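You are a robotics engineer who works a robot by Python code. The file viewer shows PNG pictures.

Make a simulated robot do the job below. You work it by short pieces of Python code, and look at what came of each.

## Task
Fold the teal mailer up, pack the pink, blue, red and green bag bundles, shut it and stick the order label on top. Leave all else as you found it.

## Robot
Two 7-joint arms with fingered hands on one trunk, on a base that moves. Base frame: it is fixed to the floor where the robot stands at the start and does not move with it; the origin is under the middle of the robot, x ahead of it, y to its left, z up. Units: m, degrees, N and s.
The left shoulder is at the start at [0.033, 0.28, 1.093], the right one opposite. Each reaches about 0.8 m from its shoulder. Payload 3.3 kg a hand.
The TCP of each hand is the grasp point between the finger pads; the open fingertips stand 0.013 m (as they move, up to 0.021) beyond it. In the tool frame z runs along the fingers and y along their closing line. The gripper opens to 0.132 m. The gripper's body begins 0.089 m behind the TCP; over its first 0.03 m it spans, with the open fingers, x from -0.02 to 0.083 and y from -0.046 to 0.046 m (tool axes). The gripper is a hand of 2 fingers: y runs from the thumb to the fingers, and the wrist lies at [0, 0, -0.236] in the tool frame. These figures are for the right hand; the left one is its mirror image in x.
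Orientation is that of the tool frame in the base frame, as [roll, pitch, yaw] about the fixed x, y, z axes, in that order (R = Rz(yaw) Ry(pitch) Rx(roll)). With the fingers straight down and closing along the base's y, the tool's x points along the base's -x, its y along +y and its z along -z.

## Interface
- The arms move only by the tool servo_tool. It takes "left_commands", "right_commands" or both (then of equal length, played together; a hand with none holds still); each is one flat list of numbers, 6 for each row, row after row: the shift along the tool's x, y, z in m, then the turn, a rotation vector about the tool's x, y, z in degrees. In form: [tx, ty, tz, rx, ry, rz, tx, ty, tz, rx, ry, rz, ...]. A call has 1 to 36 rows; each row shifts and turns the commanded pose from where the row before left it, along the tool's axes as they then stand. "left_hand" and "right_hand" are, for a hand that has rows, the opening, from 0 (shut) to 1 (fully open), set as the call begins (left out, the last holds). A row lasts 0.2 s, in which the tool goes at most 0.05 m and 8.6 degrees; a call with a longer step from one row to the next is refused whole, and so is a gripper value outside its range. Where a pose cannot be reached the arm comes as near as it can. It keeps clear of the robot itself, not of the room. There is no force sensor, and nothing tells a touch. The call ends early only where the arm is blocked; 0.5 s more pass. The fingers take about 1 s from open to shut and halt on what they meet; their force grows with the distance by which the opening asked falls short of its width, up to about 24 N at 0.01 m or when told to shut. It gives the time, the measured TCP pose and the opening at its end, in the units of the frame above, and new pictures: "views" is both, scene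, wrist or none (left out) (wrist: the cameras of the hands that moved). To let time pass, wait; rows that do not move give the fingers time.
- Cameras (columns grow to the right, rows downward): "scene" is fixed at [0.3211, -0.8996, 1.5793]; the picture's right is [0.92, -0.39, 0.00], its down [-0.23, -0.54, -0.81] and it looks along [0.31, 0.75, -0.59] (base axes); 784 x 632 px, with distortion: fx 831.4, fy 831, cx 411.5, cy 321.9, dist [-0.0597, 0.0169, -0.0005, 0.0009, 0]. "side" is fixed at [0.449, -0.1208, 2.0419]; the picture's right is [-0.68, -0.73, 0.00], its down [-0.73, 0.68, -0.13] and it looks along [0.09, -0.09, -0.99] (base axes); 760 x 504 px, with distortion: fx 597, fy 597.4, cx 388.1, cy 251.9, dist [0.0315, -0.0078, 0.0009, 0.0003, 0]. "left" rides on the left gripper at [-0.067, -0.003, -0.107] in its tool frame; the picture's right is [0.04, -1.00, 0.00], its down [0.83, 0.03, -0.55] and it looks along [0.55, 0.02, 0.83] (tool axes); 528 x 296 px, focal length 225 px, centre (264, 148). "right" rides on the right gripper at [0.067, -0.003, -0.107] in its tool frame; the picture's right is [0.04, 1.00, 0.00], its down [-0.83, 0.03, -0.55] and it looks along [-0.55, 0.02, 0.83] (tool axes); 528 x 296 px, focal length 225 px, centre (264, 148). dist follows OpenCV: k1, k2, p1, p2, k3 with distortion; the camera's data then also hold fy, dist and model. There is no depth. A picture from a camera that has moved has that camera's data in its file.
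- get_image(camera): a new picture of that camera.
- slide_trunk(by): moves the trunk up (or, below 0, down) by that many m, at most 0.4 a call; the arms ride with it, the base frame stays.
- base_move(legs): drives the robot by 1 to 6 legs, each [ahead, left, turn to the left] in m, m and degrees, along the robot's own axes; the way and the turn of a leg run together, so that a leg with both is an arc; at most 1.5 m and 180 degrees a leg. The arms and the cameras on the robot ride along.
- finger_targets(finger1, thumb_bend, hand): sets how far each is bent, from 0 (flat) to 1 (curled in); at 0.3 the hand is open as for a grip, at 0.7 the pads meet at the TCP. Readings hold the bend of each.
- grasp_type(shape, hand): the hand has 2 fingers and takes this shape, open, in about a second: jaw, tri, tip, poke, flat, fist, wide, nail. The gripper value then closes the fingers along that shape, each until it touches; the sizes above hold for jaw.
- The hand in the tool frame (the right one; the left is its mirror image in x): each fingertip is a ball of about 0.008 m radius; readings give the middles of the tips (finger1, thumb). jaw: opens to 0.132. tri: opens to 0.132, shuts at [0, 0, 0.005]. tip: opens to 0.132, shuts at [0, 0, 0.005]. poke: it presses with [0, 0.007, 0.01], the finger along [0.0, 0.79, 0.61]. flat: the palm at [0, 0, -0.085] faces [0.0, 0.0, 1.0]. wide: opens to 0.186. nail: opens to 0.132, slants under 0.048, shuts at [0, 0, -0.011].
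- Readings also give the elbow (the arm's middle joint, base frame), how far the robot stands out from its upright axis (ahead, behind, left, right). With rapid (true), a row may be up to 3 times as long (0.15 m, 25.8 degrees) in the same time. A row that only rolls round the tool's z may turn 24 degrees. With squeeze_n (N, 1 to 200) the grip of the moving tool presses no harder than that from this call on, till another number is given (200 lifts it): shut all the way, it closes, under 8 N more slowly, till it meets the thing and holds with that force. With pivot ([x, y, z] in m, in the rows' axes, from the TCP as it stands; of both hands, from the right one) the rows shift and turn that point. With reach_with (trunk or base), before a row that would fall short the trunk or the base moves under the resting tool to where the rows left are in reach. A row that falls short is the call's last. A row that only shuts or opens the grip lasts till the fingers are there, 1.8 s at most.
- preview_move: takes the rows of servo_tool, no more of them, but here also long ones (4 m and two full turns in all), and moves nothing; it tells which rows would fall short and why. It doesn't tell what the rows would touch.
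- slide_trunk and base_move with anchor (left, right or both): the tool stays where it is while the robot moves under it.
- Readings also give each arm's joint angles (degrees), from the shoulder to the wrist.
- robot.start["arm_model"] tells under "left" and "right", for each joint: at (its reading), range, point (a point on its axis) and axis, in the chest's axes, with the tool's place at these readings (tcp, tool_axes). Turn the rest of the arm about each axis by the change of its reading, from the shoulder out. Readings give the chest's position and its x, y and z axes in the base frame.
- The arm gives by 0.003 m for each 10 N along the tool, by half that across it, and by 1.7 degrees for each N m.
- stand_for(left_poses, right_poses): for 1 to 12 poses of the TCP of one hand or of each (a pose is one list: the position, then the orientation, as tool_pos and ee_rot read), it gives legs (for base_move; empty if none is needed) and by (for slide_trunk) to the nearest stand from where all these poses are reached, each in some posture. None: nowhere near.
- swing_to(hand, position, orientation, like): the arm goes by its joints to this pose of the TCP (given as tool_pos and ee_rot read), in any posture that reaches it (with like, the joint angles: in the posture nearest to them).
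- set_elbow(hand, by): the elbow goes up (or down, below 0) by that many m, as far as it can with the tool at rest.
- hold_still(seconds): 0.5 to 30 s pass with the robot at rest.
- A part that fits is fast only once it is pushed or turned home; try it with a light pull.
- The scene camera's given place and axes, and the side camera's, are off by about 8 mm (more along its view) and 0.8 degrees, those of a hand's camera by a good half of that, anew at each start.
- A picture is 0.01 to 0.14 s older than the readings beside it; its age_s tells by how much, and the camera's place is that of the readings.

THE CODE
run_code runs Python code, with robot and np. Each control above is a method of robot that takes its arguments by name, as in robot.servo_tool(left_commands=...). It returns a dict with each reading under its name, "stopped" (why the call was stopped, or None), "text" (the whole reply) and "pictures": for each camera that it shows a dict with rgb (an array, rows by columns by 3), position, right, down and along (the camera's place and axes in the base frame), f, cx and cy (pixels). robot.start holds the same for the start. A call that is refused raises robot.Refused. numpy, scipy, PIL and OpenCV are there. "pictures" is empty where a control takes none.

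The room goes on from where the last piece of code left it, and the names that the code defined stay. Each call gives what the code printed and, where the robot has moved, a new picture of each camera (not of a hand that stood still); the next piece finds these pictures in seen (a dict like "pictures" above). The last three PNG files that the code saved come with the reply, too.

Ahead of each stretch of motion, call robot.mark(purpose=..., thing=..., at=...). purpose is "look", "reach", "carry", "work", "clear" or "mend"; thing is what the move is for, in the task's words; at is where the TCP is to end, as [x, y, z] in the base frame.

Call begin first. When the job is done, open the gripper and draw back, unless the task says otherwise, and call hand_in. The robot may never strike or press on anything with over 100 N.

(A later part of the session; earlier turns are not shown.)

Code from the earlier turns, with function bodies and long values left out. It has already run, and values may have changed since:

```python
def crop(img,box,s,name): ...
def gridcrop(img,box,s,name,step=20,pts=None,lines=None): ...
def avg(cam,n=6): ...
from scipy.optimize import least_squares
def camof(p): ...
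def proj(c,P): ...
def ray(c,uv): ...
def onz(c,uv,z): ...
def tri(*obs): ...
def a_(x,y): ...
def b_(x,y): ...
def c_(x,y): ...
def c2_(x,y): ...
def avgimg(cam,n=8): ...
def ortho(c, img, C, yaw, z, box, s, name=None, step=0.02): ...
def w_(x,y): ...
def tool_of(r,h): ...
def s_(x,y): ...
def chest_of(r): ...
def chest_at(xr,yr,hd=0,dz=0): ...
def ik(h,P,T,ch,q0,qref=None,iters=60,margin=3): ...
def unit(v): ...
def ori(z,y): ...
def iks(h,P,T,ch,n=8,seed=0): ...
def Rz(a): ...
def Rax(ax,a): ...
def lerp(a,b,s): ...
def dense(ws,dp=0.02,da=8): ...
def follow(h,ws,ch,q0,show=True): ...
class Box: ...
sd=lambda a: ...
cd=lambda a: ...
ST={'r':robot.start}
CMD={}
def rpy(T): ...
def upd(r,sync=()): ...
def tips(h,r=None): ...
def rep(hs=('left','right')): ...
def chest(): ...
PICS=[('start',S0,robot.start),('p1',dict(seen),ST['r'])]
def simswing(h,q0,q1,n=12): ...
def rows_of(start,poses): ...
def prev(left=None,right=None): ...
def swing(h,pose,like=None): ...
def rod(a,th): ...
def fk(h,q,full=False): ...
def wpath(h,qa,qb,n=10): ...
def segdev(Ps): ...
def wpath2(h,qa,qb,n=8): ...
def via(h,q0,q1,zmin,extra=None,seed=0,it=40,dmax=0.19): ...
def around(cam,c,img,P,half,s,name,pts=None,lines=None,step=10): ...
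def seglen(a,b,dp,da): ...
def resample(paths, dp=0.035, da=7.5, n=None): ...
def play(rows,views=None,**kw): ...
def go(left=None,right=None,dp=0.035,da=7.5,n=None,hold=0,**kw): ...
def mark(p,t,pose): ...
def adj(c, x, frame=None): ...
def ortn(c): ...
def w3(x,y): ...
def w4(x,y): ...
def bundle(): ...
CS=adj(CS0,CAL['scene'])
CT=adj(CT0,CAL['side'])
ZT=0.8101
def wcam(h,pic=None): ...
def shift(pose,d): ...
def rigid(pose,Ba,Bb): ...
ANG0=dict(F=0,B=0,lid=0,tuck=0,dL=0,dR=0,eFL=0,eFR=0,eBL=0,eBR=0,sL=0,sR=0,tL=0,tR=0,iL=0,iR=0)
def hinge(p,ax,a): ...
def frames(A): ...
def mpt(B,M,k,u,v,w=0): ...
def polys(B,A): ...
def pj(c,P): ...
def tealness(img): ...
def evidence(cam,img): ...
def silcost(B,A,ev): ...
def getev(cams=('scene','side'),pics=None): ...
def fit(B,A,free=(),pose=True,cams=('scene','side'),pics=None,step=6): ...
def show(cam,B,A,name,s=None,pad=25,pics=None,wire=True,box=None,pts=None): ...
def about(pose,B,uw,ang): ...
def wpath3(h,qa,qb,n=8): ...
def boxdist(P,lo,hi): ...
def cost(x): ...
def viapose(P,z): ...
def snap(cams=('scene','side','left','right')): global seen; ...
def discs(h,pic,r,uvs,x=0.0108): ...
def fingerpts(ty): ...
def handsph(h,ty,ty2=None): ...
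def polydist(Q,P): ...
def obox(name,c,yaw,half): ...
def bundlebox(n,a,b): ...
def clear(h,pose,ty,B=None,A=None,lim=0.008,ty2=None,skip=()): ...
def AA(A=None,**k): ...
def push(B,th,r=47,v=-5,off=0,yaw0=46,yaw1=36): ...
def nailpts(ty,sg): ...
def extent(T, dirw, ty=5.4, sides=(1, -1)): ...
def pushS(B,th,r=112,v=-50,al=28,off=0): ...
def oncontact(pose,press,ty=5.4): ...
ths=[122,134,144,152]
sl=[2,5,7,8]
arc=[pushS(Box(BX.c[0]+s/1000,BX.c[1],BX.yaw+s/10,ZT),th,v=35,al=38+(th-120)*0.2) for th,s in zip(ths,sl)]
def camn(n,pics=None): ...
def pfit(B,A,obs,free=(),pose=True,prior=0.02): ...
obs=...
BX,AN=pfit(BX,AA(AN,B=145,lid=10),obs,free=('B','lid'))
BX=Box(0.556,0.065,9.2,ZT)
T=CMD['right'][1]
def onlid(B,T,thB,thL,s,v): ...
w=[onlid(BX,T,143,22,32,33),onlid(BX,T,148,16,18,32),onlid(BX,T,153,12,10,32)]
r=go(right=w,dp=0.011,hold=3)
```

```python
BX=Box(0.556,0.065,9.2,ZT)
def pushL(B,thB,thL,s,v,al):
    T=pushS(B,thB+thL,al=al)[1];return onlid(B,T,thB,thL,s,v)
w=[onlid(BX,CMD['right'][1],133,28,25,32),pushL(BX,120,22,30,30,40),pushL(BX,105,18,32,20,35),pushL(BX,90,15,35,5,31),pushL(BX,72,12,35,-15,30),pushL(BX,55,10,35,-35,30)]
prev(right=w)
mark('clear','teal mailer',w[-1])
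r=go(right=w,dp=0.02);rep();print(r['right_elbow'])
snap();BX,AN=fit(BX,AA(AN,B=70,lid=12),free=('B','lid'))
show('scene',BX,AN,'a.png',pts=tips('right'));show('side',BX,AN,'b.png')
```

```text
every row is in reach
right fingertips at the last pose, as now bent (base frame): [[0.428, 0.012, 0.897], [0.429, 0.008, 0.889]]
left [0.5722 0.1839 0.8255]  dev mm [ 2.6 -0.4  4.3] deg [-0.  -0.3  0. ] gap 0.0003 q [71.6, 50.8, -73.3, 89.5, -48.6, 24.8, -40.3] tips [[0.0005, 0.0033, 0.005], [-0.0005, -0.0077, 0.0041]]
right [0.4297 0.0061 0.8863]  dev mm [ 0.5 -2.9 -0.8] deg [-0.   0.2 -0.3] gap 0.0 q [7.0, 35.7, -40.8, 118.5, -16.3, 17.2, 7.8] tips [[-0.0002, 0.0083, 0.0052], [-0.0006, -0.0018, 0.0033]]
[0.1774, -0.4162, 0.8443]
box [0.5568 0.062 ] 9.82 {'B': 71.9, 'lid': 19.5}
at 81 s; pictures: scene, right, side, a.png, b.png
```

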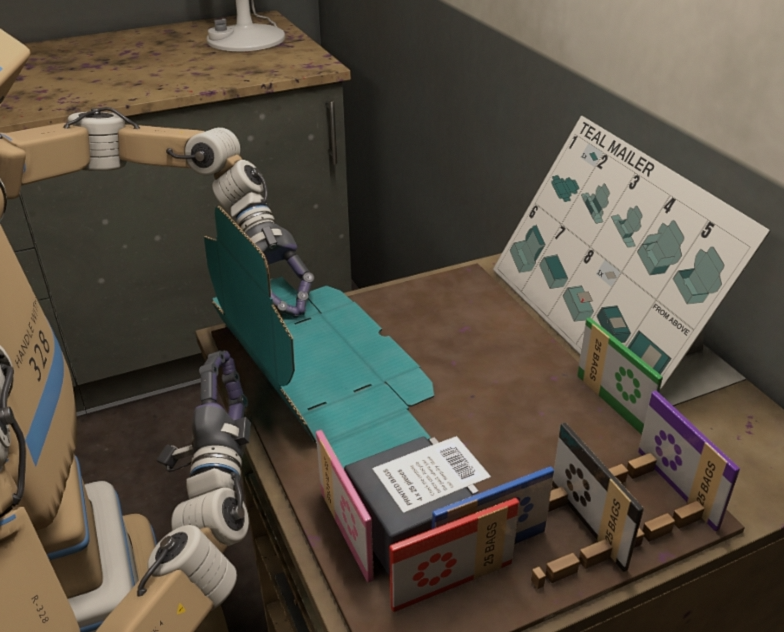

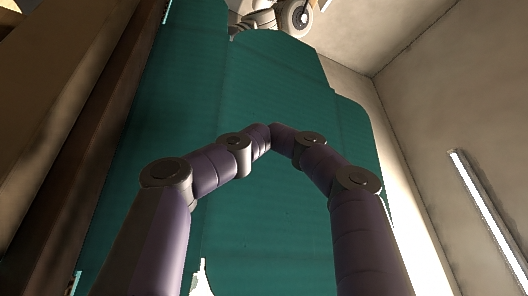

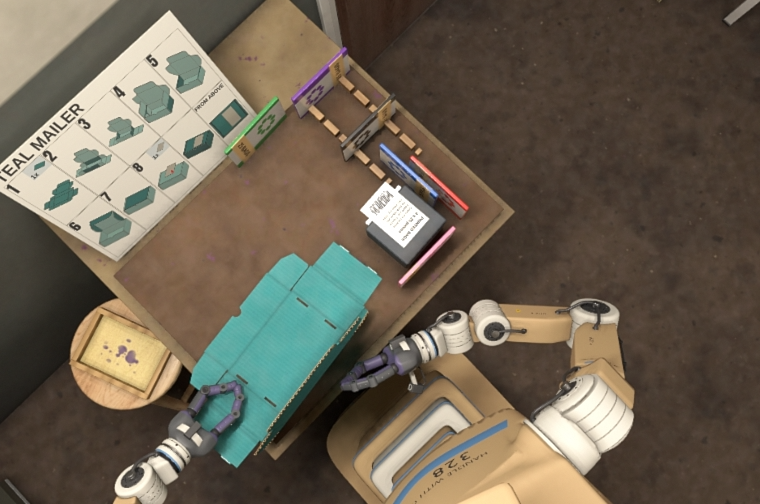

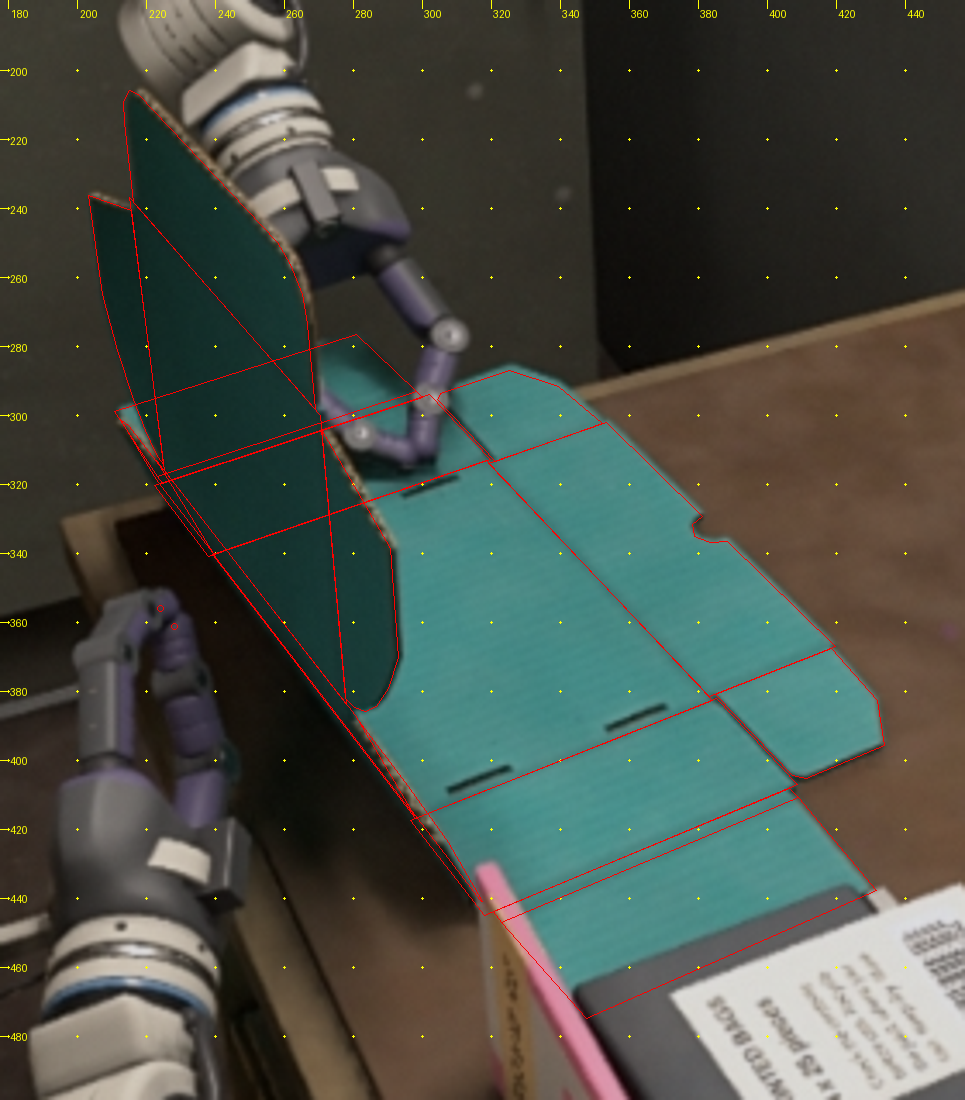

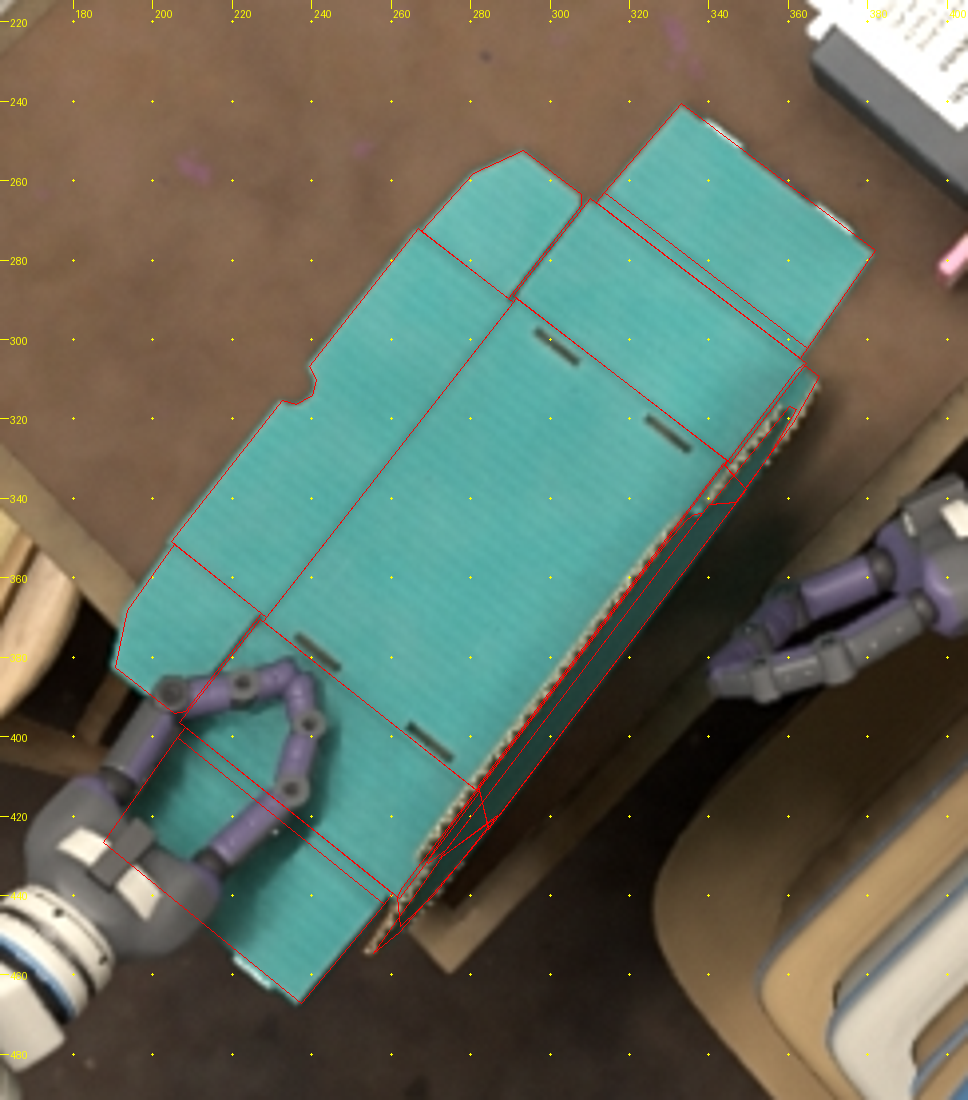

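```python
PICS.append(('p9',dict(seen),ST['r']))
def oriR(z,x): z=unit(z);x=np.array(x,float);x=unit(x-z*(x@z));return np.column_stack([x,np.cross(z,x),z])
def bp(B,uvw,z,x=None,y=None): return (B.p(*uvw),oriR(B.d(*z),B.d(*x)) if x is not None else ori(B.d(*z),B.d(*y)))
ch=chest();qR=ST['r']['right_joint angles']
B3=Box(0.51,0.062,0,ZT)
for name,x in (('cam fwd',(1,0,0)),('cam up',(0,0,1)),('cam down',(0,0,-1))):
    pull=bp(BX,(-48,-68,22),(-0.1,sd(42),-cd(42)),x=x)
    pend=rigid(pull,BX,B3);hold=bp(B3,(35,-15,14),(0.25,sd(42),-cd(42)),x=x)
    print(name,clear('right',pull,5.4,BX,AN,0.015),clear('right',pend,5.4,B3,AN,0.015))
    for q,pts in iks('right',*pull,ch,n=8):
        print(' start',q.round(0),pts[3].round(2));follow('right',[pull,pend,hold],ch,q)
```

```text
cam fwd ['base/ftip 6', 'B/ftip 15', 'dR/brk 9', 'mat/ftip 8'] ['base/ftip 6', 'B/ftip 15', 'dR/brk 9', 'mat/ftip 8']
 start [  95.   23.  -99.   82.  -50.   33. -123.] [ 0.42 -0.35  1.09]
    0 [ 0.521 -0.013  0.832] [  96.   23. -100.   82.  -49.   33. -122.] err 0.0000 elbow [ 0.42 -0.35  1.1 ]
    1 [ 0.462 -0.006  0.832] [  90.   33.  -92.  109.  -48.   12. -103.] err 0.0000 elbow [ 0.4  -0.39  1.07]
    2 [0.545 0.047 0.824] [  86.   23.  -90.  102.  -44.  -12. -103.] err 0.0000 elbow [ 0.42 -0.35  1.05]
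cam up ['base/ftip 10', 'B/tmid -4', 'lid/tmid 4', 'dR/palm 3', 'eBR/tmid -4', 'mat/ftip 11'] ['base/ftip 10', 'B/tmid -4', 'lid/tmid 4', 'dR/palm 3', 'eBR/tmid -4', 'mat/ftip 11']
 start [ 89.  22. -86.  79. -63.  28. 134.] [ 0.42 -0.34  1.07]
    0 [ 0.521 -0.013  0.832] [ 89.  22. -87.  79. -63.  28. 134.] err 0.0000 elbow [ 0.42 -0.34  1.07]
    1 [ 0.462 -0.006  0.832] [ 80.  32. -77. 107. -60.   8. 156.] err 0.0000 elbow [ 0.4  -0.39  1.04]
    2 [0.545 0.047 0.824] [ 64.  17. -56.  98. -70. -24. 169.] err 0.0000 elbow [ 0.4  -0.32  0.96]
cam down ['base/ftip 10', 'B/fmid -4', 'lid/fmid 4', 'dR/palm 3', 'eBR/fmid -4', 'mat/ftip 11'] ['base/ftip 10', 'B/fmid -4', 'lid/fmid 4', 'dR/palm 3', 'eBR/fmid -4', 'mat/ftip 11']
 start [ 93.  23. -95.  81. -55.  31. -42.] [ 0.42 -0.35  1.08]
    0 [ 0.521 -0.013  0.832] [ 93.  23. -95.  81. -54.  31. -41.] err 0.0000 elbow [ 0.42 -0.35  1.09]
    1 [ 0.462 -0.006  0.832] [ 87.  33. -88. 108. -51.  11. -21.] err 0.0000 elbow [ 0.4  -0.39  1.06]
    2 [0.545 0.047 0.824] [ 82.  23. -85. 102. -48. -14.  -0.] err 0.0000 elbow [ 0.42 -0.35  1.04]
at 81 s; pictures: none, as the robot has not moved
```

```python
Zp=(-0.12,sd(42),-cd(42))
pull=bp(BX,(-55,-68,22),Zp,x=(1,0,0))
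w1=(np.array([0.425,-0.095,0.905]),oriR((0.2,0.9,-0.3),(-0.4,-0.2,-0.9)))
w2=(np.array([0.485,-0.128,0.92]),oriR((0.05,0.72,-0.69),(0.2,-0.7,-0.7)))
w3=(np.array([0.545,-0.085,0.90]),oriR((-0.1,0.67,-0.74),(0.85,-0.4,-0.4)))
w4=bp(BX,(-40,-75,45),Zp,x=(1,0,0))
ws=[w1,w2,w3,w4,pull]
for p in dense([CMD['right']]+ws,0.025,15): print(p[0].round(3),clear('right',p,5.4,BX,AN,0.015))
follow('right',ws,ch,qR)
prev(right=ws);
```

```text
[0.429 0.009 0.887] []
[ 0.428 -0.012  0.891] []
[ 0.428 -0.033  0.894] []
[ 0.427 -0.053  0.898] []
[ 0.426 -0.074  0.901] []
[ 0.425 -0.095  0.905] []
[ 0.44  -0.103  0.909] []
[ 0.455 -0.112  0.913] []
[ 0.47  -0.12   0.916] []
[ 0.485 -0.128  0.92 ] []
[ 0.5   -0.117  0.915] ['dR/ttip 15']
[ 0.515 -0.107  0.91 ] []
[ 0.53  -0.096  0.905] []
[ 0.545 -0.085  0.9  ] []
[ 0.541 -0.068  0.889] []
[ 0.538 -0.052  0.878] []
[ 0.534 -0.035  0.866] []
[ 0.53  -0.019  0.855] []
[ 0.522 -0.017  0.844] ['dR/brk 11']
[ 0.514 -0.014  0.832] ['base/ftip 6', 'B/ftip 8', 'dR/brk 5', 'eBR/fmid 14', 'mat/ftip 8']
    0 [ 0.425 -0.095  0.905] [ 27.  67. -33. 136. -34.  10.  -5.] err 0.0000 elbow [ 0.22 -0.52  0.98]
    1 [ 0.485 -0.128  0.92 ] [ 84.  56. -64. 117. -64.  21. -31.] err 0.0000 elbow [ 0.33 -0.49  1.07]
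    2 [ 0.545 -0.085  0.9  ] [102.  36. -95.  88. -56.  35. -84.] err 0.0000 elbow [ 0.39 -0.41  1.13]
    3 [ 0.53  -0.019  0.855] [ 101.   22. -104.   79.  -48.   40. -121.] err 0.0000 elbow [ 0.42 -0.34  1.12]
    4 [ 0.514 -0.014  0.832] [  97.   23. -103.   84.  -47.   35. -120.] err 0.0000 elbow [ 0.42 -0.35  1.1 ]
every row is in reach
right fingertips at the last pose, as now bent (base frame): [[0.515, -0.02, 0.822], [0.514, -0.014, 0.83]]
at 81 s; pictures: scene, side
```

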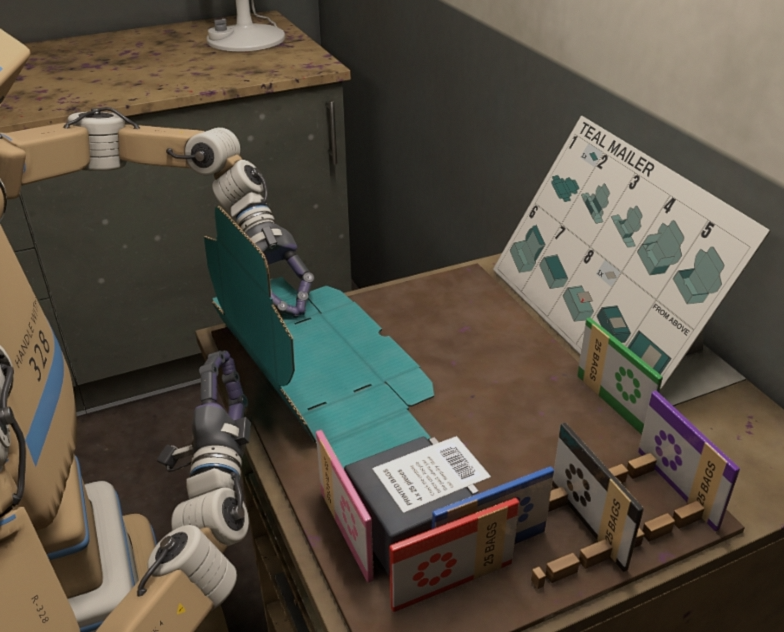

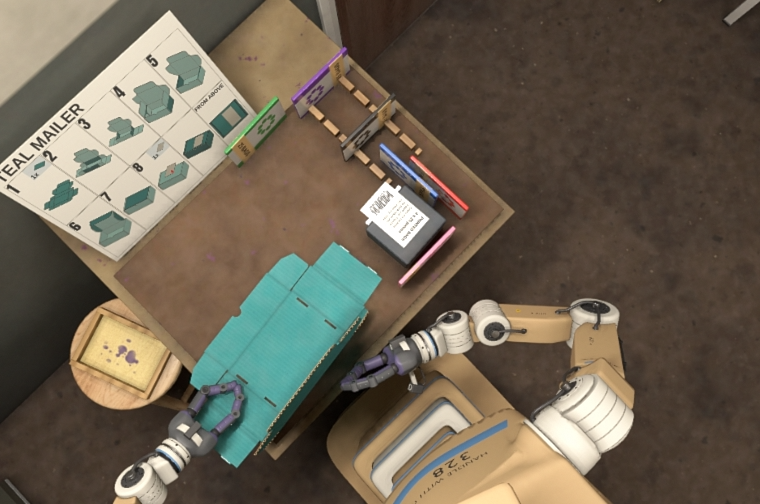

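```python
mark('reach','teal mailer',pull)
r=go(right=ws,dp=[0.035,0.035,0.035,0.03,0.015]);rep(['right']);print(r['right_elbow'])
def rotB(B,P,a): R=Rz(a);c=P+R@(B.c-P);return Box(c[0],c[1],B.yaw+a,ZT)
PL=CMD['left'][0].copy();PL[2]=ZT
cont=bp(BX,(-64,-68,22),Zp,x=(1,0,0))
Ba=rotB(BX,PL,-9);print(Ba.c,Ba.yaw)
mark('mend','teal mailer',rigid(cont,BX,Ba))
r=go(left=[shift(CMD['left'],[0,0,0.0015])]*3,right=[cont,rigid(cont,BX,rotB(BX,PL,-4.5)),rigid(cont,BX,Ba)],dp=0.008);rep()
snap();BX,AN=fit(Ba,AN,free=('B','lid'))
```

```text
right [ 0.5161 -0.0165  0.8325]  dev mm [ 1.9 -2.1  0.4] deg [-0.1  0.2  0.2] gap 0.0 q [90.5, 22.9, -89.8, 80.0, -60.4, 30.2, -128.2] tips [[-0.0002, 0.0083, 0.0052], [-0.0006, -0.0018, 0.0033]]
[0.4203, -0.3494, 1.0799]
[0.5378 0.0655 0.8101] 0.8249999999999993
left [0.5707 0.1831 0.826 ]  dev mm [ 1.1 -1.2  3.3] deg [-0.  -0.3  0. ] gap 0.0003 q [72.3, 51.2, -74.3, 90.4, -47.7, 24.8, -39.4] tips [[0.0005, 0.0033, 0.005], [-0.0005, -0.0077, 0.0041]]
right [ 0.4763 -0.0059  0.8324]  dev mm [ 1.5 -2.5  0.3] deg [-0.   0.3 -0.1] gap 0.0 q [84.7, 30.3, -83.1, 101.8, -56.7, 13.8, -109.5] tips [[-0.0001, 0.0082, 0.0056], [-0.0006, -0.0018, 0.0033]]
box [0.5374 0.0614] 2.32 {'B': 61.4, 'lid': 22.1}
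at 90 s; pictures: scene, right, side
```

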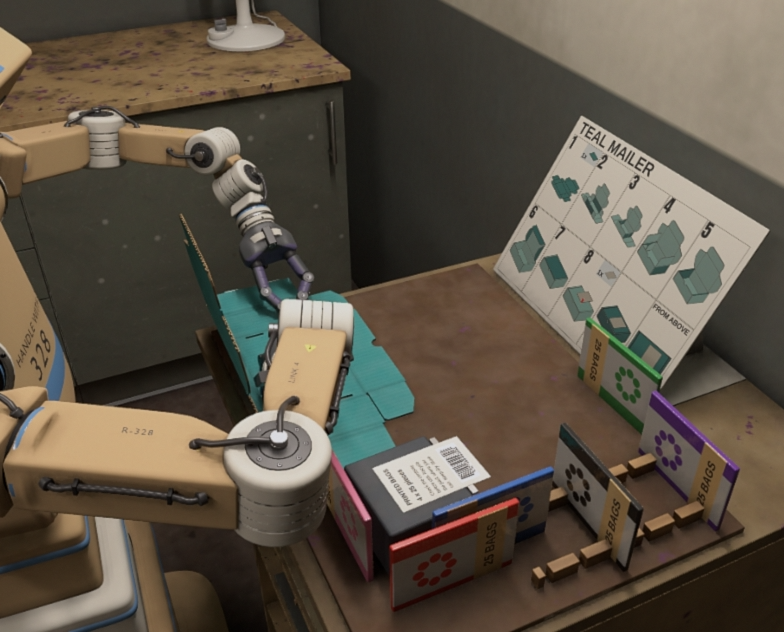

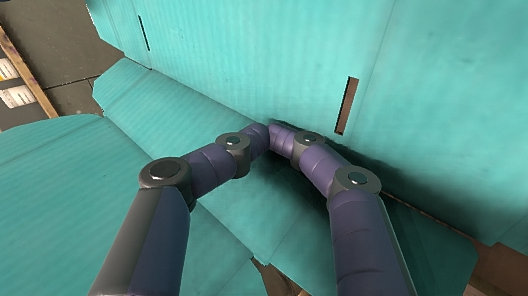

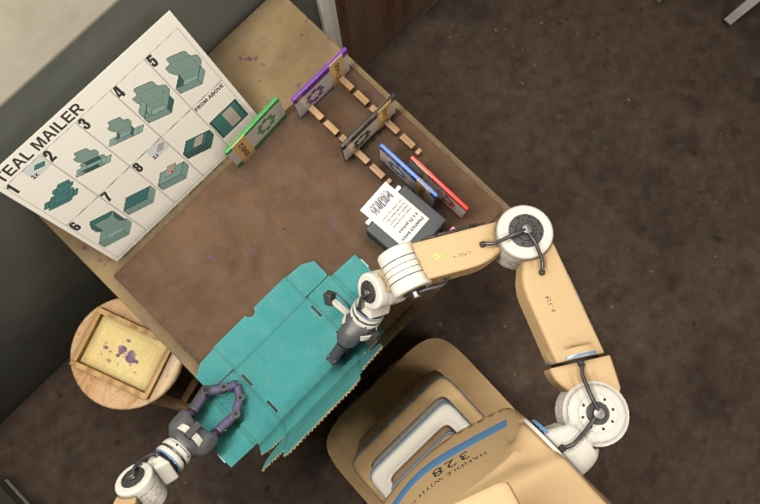

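```python
B3=Box(0.512,0.062,0.5,ZT)
ZN=(sd(11),-sd(7),-cd(13))
hovL=bp(B3,(150,72,42),ZN,y=(-1,0,0))
pe=bp(B3,(-64,-35,22),Zp,x=(1,0,0))
l1=shift(CMD['left'],[0.003,0,0.018]);l2=lerp(l1,hovL,0.5);l2=(l2[0]+[0,0,0.012],l2[1])
rw=[CMD['right'],lerp(CMD['right'],pe,0.5),pe]
follow('left',[l1,l2,hovL,bp(B3,(146,72,10),ZN,y=(-1,0,0))],chest(),ST['r']['left_joint angles'])
prev(left=[l1,l2,hovL,bp(B3,(146,72,10),ZN,y=(-1,0,0))],right=rw+[pe])
```

```text
0 [0.573 0.184 0.841] [ 74.  52. -74.  92. -49.  25. -37.] err 0.0000 elbow [0.34 0.51 1.03]
    1 [0.617 0.16  0.858] [ 99.  33. -91.  82. -62.  16. -31.] err 0.0000 elbow [0.4  0.44 1.11]
    2 [0.661 0.135 0.852] [ 110.    2. -113.   55.  -68.   21.  -32.] err 0.0000 elbow [0.43 0.29 1.16]
    3 [0.657 0.135 0.82 ] [ 106.    3. -112.   57.  -66.   16.  -31.] err 0.0000 elbow [0.43 0.29 1.14]
every row is in reach
left fingertips at the last pose, as now bent (base frame): [[0.658, 0.133, 0.818], [0.667, 0.133, 0.821]]
right fingertips at the last pose, as now bent (base frame): [[0.448, 0.022, 0.823], [0.449, 0.027, 0.83]]
at 90 s; pictures: scene, side
```

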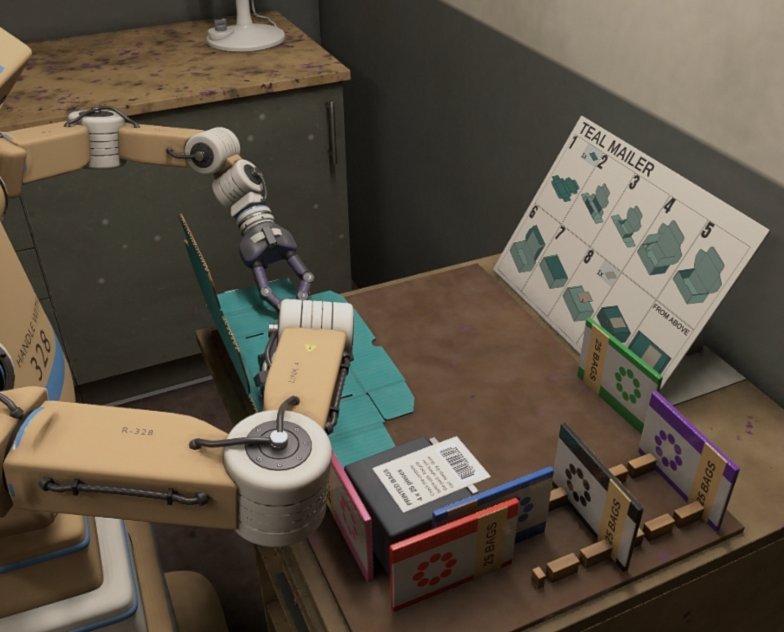

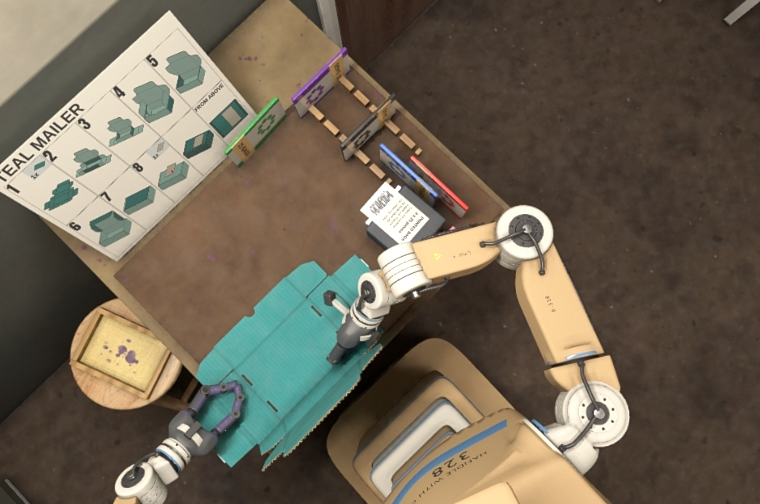

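```python
ZN=(sd(7),-sd(4),-cd(8))
hovL=bp(B3,(150,72,42),ZN,y=(-1,0,0))
l2=lerp(l1,hovL,0.5);l2=(l2[0]+[0,0,0.012],l2[1])
mark('reach','teal mailer',bp(B3,(146,72,12),ZN,y=(-1,0,0)))
r=go(left=[l1,l2,hovL],right=rw,dp=[0.012,0.02,0.02]);rep()
r=upd(robot.grasp_type(shape='poke',hand='left'));print(r['text'])
snap();BX,AN=fit(B3,AN,free=('B','lid'))
tp=tips('left');print(BX.loc(tp))
around('scene',CS,seen['scene']['rgb'],tp[1]+[0,0,0.03],60,9,'a.png',pts=pj(CS,tp));show('left',BX,AN,'b.png',pts=tp)
```

```text
left [0.6648 0.1326 0.8563]  dev mm [ 3.4 -2.7  4.2] deg [-0.1  0.1  0.1] gap 0.0003 q [108.9, -11.6, -127.8, 31.3, -70.8, 40.3, -41.2] tips [[0.0005, 0.0033, 0.005], [-0.0005, -0.0077, 0.0041]]
right [0.4503 0.0221 0.8311]  dev mm [ 2.  -4.3 -1. ] deg [-0.2  0.2  0.2] gap 0.0 q [83.6, 26.9, -82.1, 106.9, -56.5, 8.1, -103.2] tips [[-0.0001, 0.0082, 0.0056], [-0.0006, -0.0018, 0.0033]]
clock: 93.5
left_tool_pos: [0.6658, 0.1321, 0.8566]
left_ee_rot: [-173.1, -4.1, -89.4]
left_finger_gap: 0.0003
left_shape: poke
left_bend: [0.79, 0.33]
left_fingertips: [[0.0004, 0.0104, -0.0285], [-0.0001, 0.0033, 0.0035]]
left_joint angles: [108.9, -11.5, -127.7, 31.4, -70.7, 40.0, -41.2]
left_elbow: [0.4167, 0.2193, 1.1468]
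right_tool_pos: [0.4502, 0.022, 0.831]
right_ee_rot: [-138.0, 5.3, 5.3]
right_finger_gap: 0.0
right_shape: jaw
right_bend: [0.7, 0.7]
right_fingertips: [[-0.0001, 0.0082, 0.0056], [0.0002, -0.0023, 0.0028]]
right_joint angles: [83.6, 26.9, -82.1, 106.9, -56.5, 8.1, -103.2]
right_elbow: [0.4129, -0.3662, 1.0458]
trunk travel left (down, up): [-0.376, 0.385]
robot x, y, heading: [0.1025, 0.0175, -0.3]
stands out: [0.594, 0.302, 0.341, 0.447]
chest position: [0.1264, 0.0179, 1.0908]
chest axes: [[0.9976, 0.0026, -0.069], [-0.0025, 1.0, 0.0009], [0.069, -0.0007, 0.9976]]
box [0.5124 0.077 ] 1.38 {'B': 61.8, 'lid': 19.1}
[[140.9764  53.123   73.5035]
 [151.8452  51.2642  42.6317]]
at 94 s; pictures: scene, right, left, side, a.png, b.png
```

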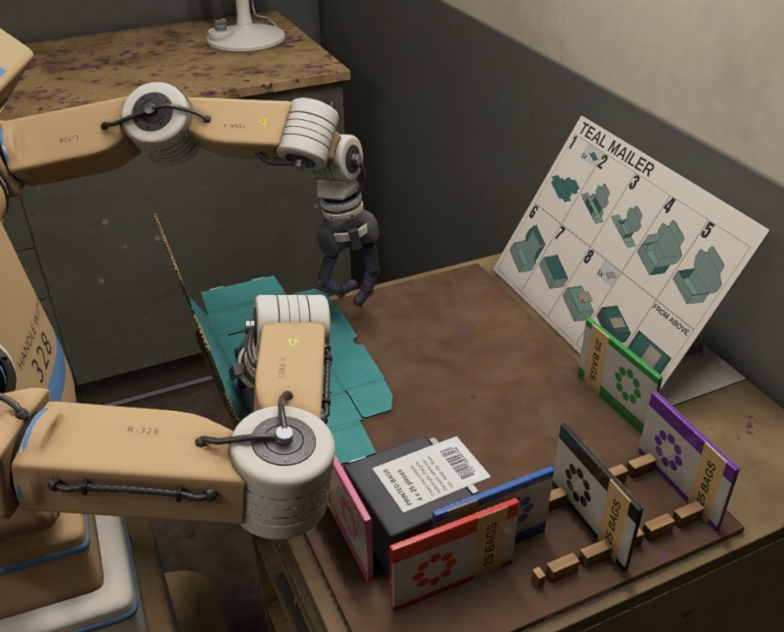

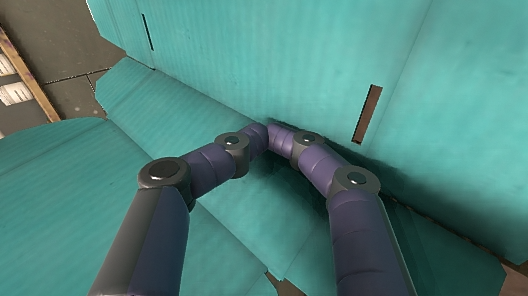

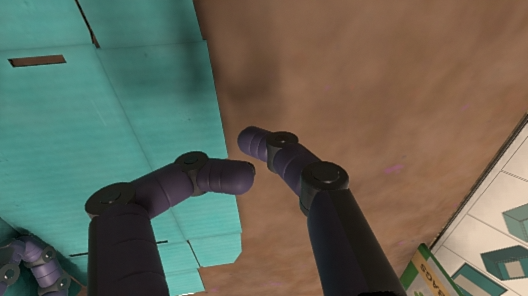

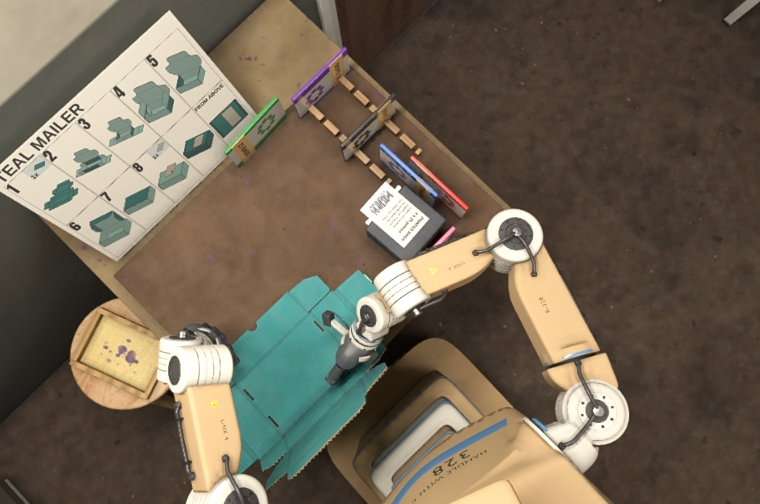

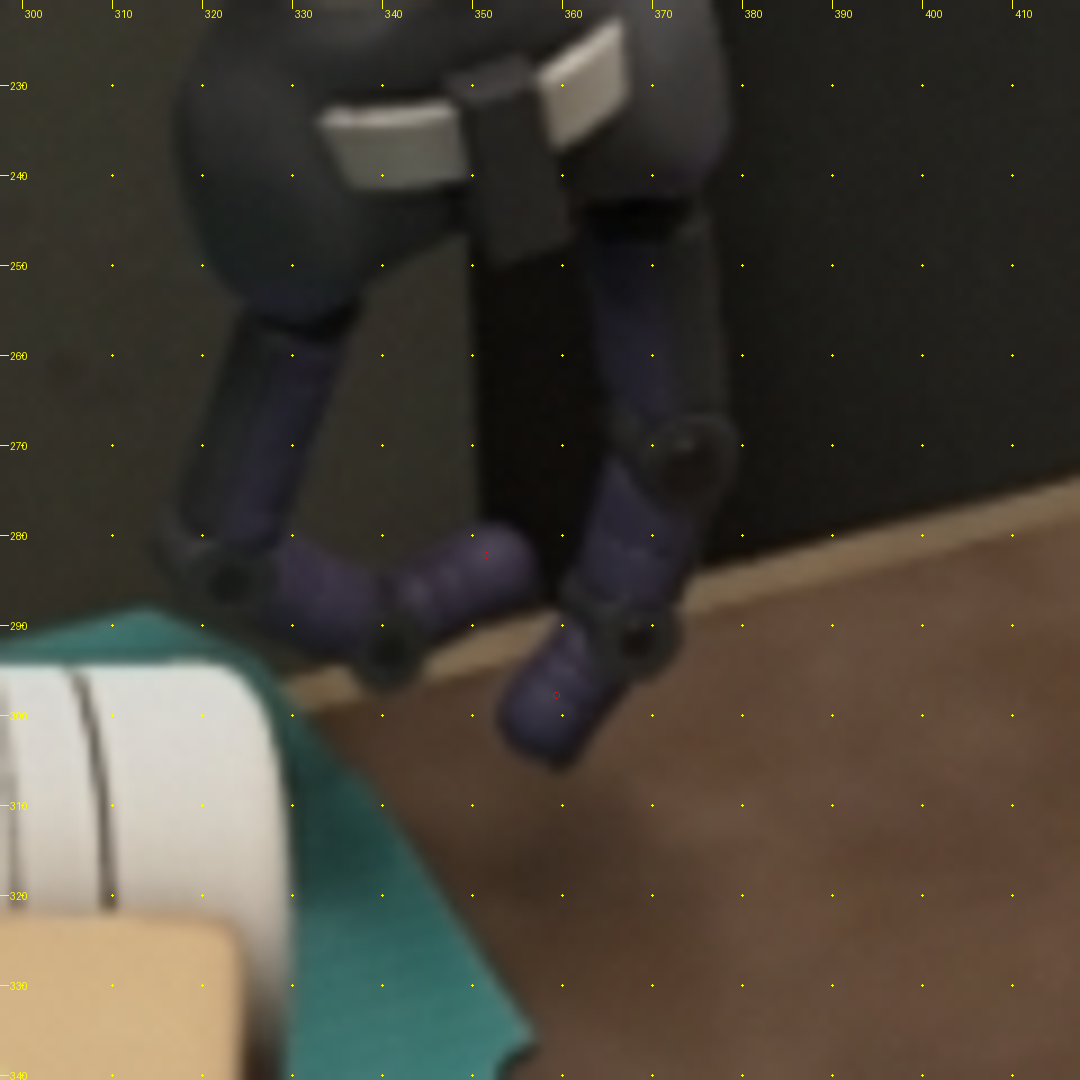

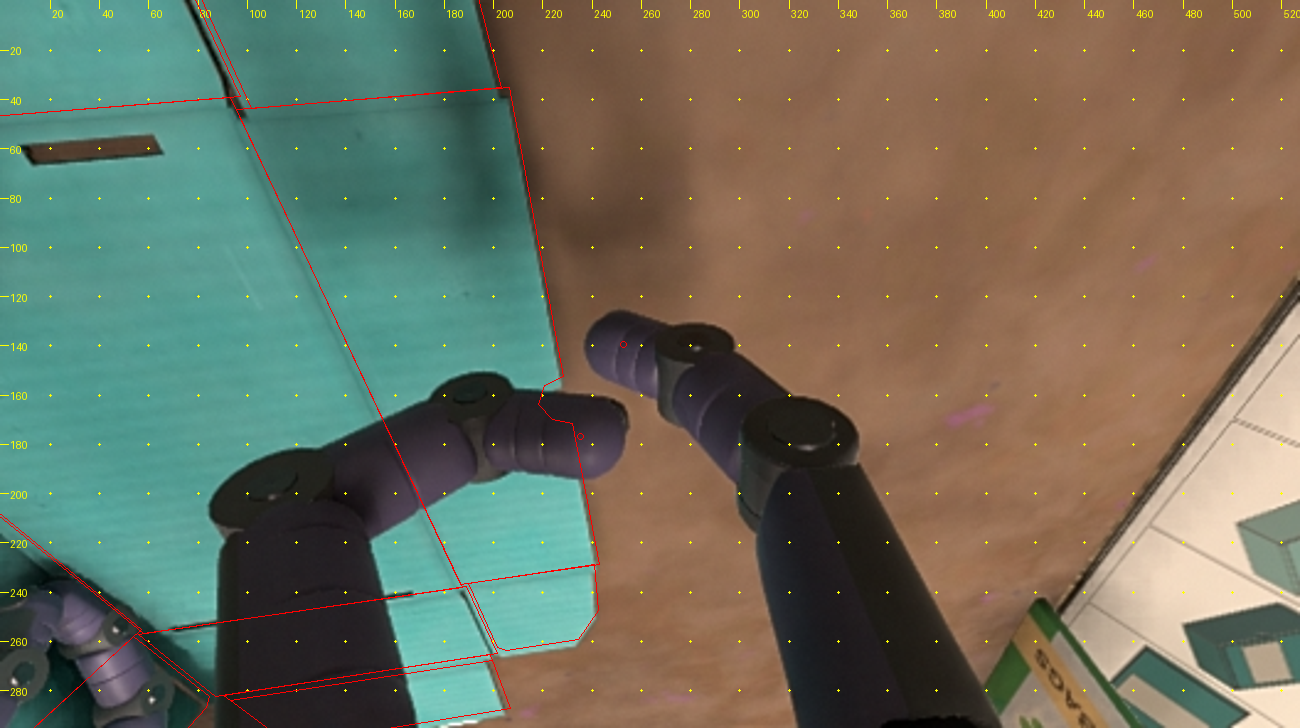

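```python
PICS.append(('p10',dict(seen),ST['r']))
def resync(*hs):
    for h in hs:
        p,R=tool_of(ST['r'],h);CMD[h]=(p,R)
resync('left','right')
BX=Box(0.5122,0.0765,1.3,ZT)
Zh=(0.12,sd(42),-cd(42))
hR=oncontact(bp(BX,(36,12,0),Zh,x=(1,0,0)),0)
TN=ori(BX.d(sd(6),0,-cd(6)),BX.d(-1,0,0))
NAIL=np.array([0,0.0033+(10*0.79-8.6*0.61)/1000,0.0035+(10*0.61+8.6*0.79)/1000]);print(NAIL)
def nailat(B,u,v,w,T=None): T=TN if T is None else T;return (B.p(u,v,w)-T@NAIL,T)
n0=nailat(BX,140,58,4)
prev(left=[n0,nailat(BX,140,58,-3),nailat(BX,125,58,-3)],right=[shift(hR,[-0.03,-0.01,0.008]),shift(hR,[0,0,0.004]),hR])
mark('reach','teal mailer',n0)
r=go(left=[lerp(CMD['left'],n0,0.6),n0],right=[shift(hR,[-0.03,-0.01,0.008]),shift(hR,[0,0,0.004])],dp=[0.02,0.012]);rep()
r=go(left=[nailat(BX,140,58,-1)],right=[shift(hR,[0,0,-0.001])],dp=0.003);rep()
print(BX.loc(tool_of(r,'left')[0]+TN@NAIL),BX.loc(tool_of(r,'right')[0]),BX.loc(hR[0]))
r=go(left=[nailat(BX,140,58,-3.5)],right=[shift(hR,[0,0,-0.005])],dp=0.003);rep()
print(BX.loc(tool_of(r,'left')[0]+TN@NAIL),BX.loc(tool_of(r,'right')[0]))
snap();BX,AN=fit(BX,AN,free=('B','lid'))
gridcrop(seen['left']['rgb'],(180,80,340,200),8,'a.png',pts=pj(wcam('left'),np.array([tool_of(r,'left')[0]+TN@NAIL])),lines=[pj(wcam('left'),polys(BX,AN)['F'])])
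```

```text
[0.     0.006  0.0164]
every row is in reach
left fingertips at the last pose, as now bent (base frame): [[0.625, 0.139, 0.851], [0.634, 0.139, 0.819]]
right fingertips at the last pose, as now bent (base frame): [[0.548, 0.088, 0.821], [0.547, 0.094, 0.829]]
left [0.652  0.1398 0.8307]  dev mm [-3.1  2.  -0.3] deg [-0.2 -0.3 -0.4] gap 0.0003 q [106.9, -10.2, -125.8, 38.1, -70.6, 32.8, -37.3] tips [[0.0, 0.011, -0.0337], [0.0005, 0.0007, 0.0046]]
right [0.5457 0.0919 0.8349]  dev mm [-2.2  2.6  1.8] deg [ 0.1  0.1 -0.3] gap 0.0 q [85.2, 12.7, -84.5, 87.2, -50.9, -2.1, -107.9] tips [[-0.0001, 0.0082, 0.0056], [0.0005, -0.0008, 0.0032]]
left [0.6524 0.139  0.8236]  dev mm [-2.7  1.2 -2.4] deg [-0.2 -0.3  0.2] gap 0.0003 q [106.1, -10.4, -126.0, 37.5, -70.3, 32.7, -36.9] tips [[0.0, 0.011, -0.0337], [0.0005, 0.0007, 0.0046]]
right [0.5478 0.0915 0.8319]  dev mm [-0.1  2.2  3.8] deg [ 0.1 -0.  -0.3] gap 0.0 q [84.9, 12.4, -84.8, 86.5, -50.6, -2.1, -108.4] tips [[-0.0001, 0.0082, 0.0056], [0.0004, -0.0018, 0.0028]]
[137.3741  59.3031  -3.4266] [35.9311 14.1885 21.8   ] [36.    12.    19.006]
left [0.6518 0.1389 0.8238]  dev mm [-3.3  1.1  0.3] deg [-0.2 -0.4  0.1] gap 0.0003 q [106.0, -10.4, -126.1, 37.5, -70.1, 32.5, -36.9] tips [[0.0, 0.011, -0.0337], [0.0005, 0.0007, 0.0046]]
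right [0.5469 0.0928 0.8318]  dev mm [-1.   3.5  7.7] deg [-0.  -0.1 -0.3] gap 0.0 q [84.9, 12.3, -84.9, 86.2, -50.5, -2.0, -108.6] tips [[0.0004, 0.0069, 0.005], [0.0004, -0.0018, 0.0028]]
[136.772   59.2168  -3.2266] [35.0609 15.5086 21.7   ]
box [0.513  0.0758] 1.55 {'B': 61.8, 'lid': 19.1}
at 98 s; pictures: scene, right, left, side, a.png
```

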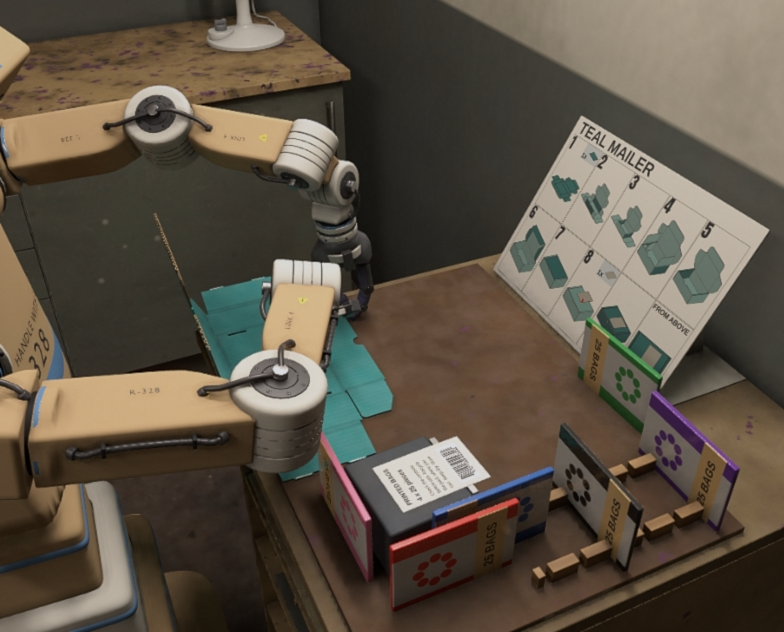

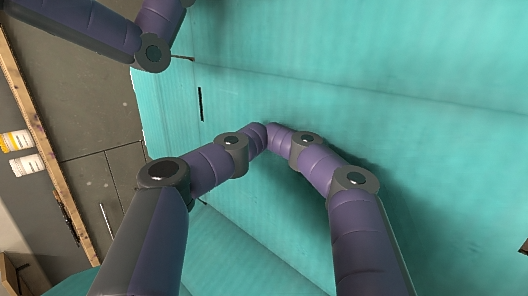

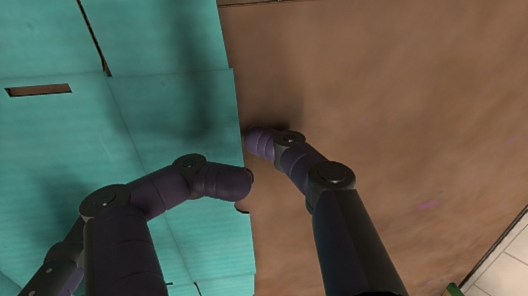

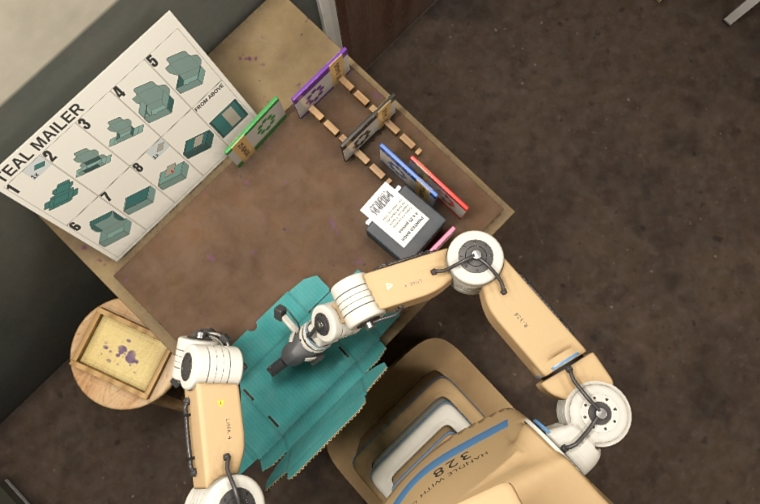

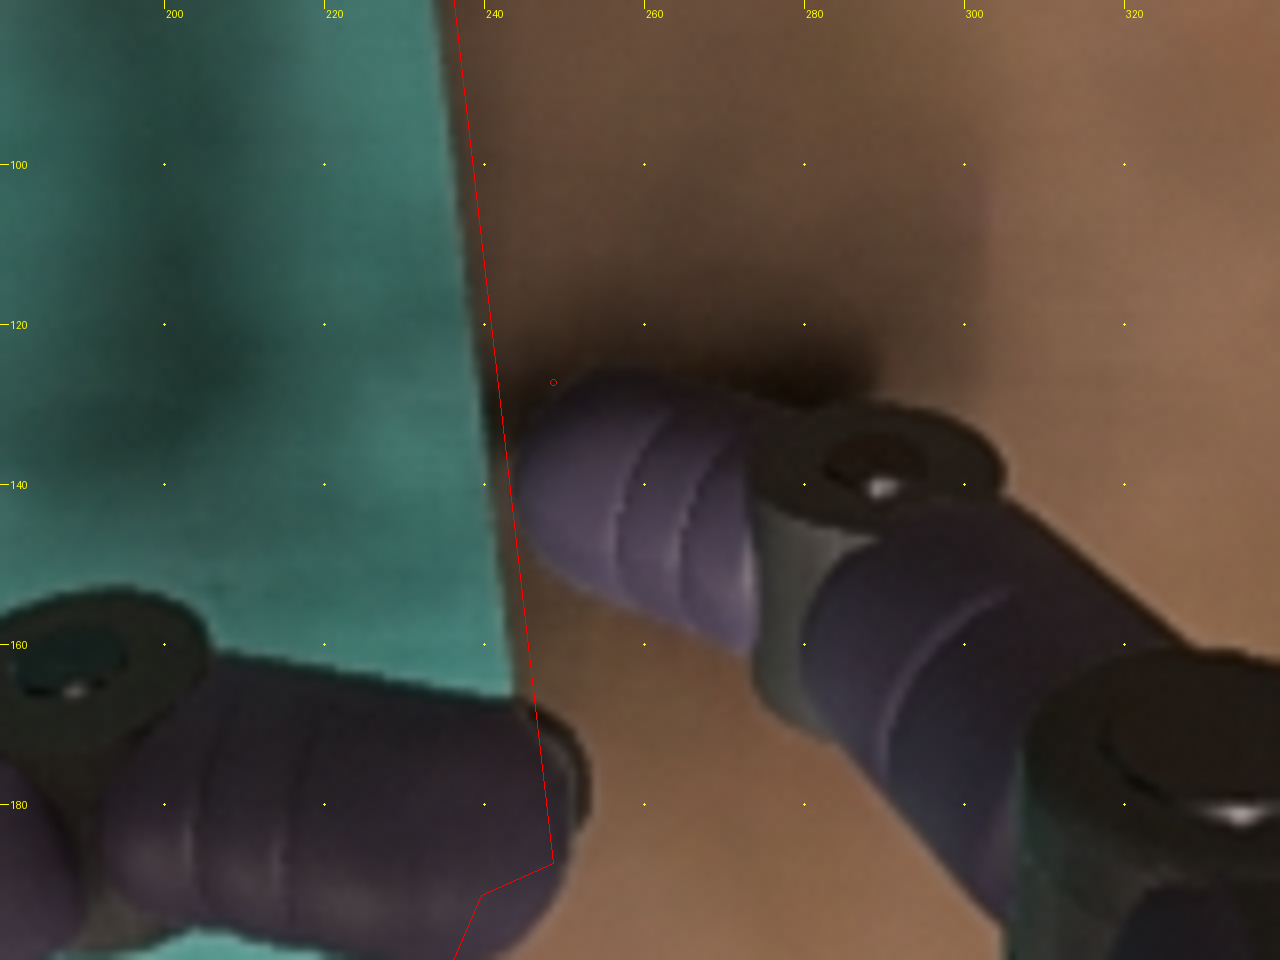

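```python
import inspect
snap()
rep()
print(CMD, NAIL, TN)
from PIL import Image
for k in ['scene','side','left']:
    Image.fromarray(seen[k]['rgb']).save(f'/tmp/{k}.png')
```

```text
left [0.6518 0.1389 0.8238]  dev mm [-3.3  1.1  0.3] deg [-0.2 -0.4  0.1] gap 0.0003 q [106.0, -10.4, -126.1, 37.5, -70.1, 32.5, -36.9] tips [[0.0, 0.011, -0.0337], [0.0005, 0.0007, 0.0046]]
right [0.5469 0.0928 0.8318]  dev mm [-1.   3.5  7.7] deg [-0.  -0.1 -0.3] gap 0.0 q [84.9, 12.3, -84.9, 86.2, -50.5, -2.0, -108.6] tips [[0.0004, 0.0069, 0.005], [0.0004, -0.0018, 0.0028]]
{'left': (array([0.6551, 0.1378, 0.8235]), array([[ 0.0227, -0.9943,  0.1045],
       [-0.9997, -0.0226,  0.0024],
       [ 0.    , -0.1045, -0.9945]])), 'right': (array([0.5479, 0.0893, 0.8241]), array([[ 0.9944,  0.0169,  0.104 ],
       [-0.0572, -0.743 ,  0.6669],
       [ 0.0885, -0.6691, -0.7379]]))} [0.     0.006  0.0164] [[ 0.0227 -0.9943  0.1045]
 [-0.9997 -0.0226  0.0024]
 [ 0.     -0.1045 -0.9945]]
at 98 s; pictures: scene.png, side.png, left.png
```

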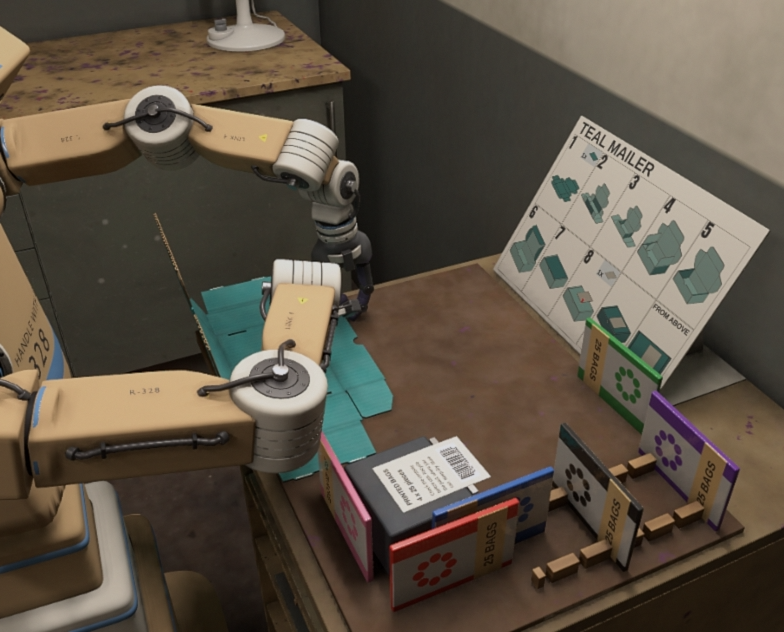

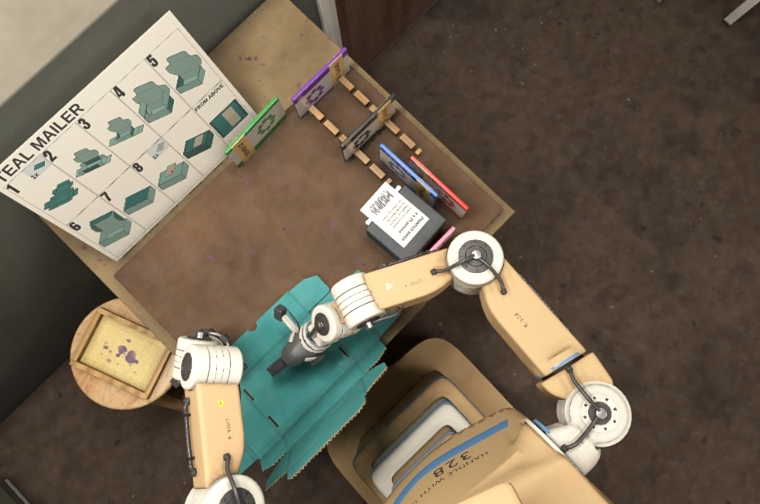

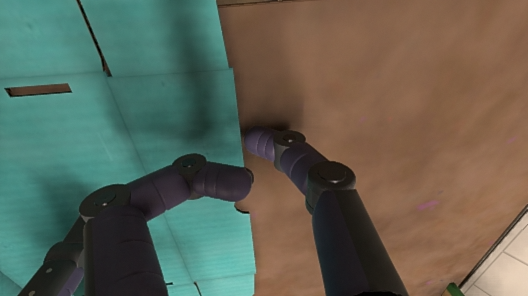

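```python
p1=nailat(BX,128,58,-3.5); p2=nailat(BX,127,58,8)
mark('work','teal mailer front wall',p2)
go(left=[p1],dp=0.005)
rep();snap()
Image.fromarray(seen['left']['rgb']).resize((1056,592),Image.LANCZOS).save('/tmp/a.png')
```

```text
left [0.6426 0.1395 0.8248]  dev mm [-0.9  2.2  1.3] deg [-0.2 -0.7  0.1] gap 0.0003 q [107.0, -6.3, -120.0, 46.0, -71.5, 25.7, -34.0] tips [[0.0, 0.011, -0.0337], [0.0011, -0.0013, 0.0056]]
right [0.547  0.0927 0.8316]  dev mm [-0.9  3.4  7.5] deg [-0.1 -0.  -0.4] gap 0.0 q [84.9, 12.3, -84.9, 86.2, -50.6, -2.0, -108.6] tips [[0.0004, 0.0069, 0.005], [0.0004, -0.0018, 0.0028]]
at 99 s; pictures: scene, left, side, a.png
```

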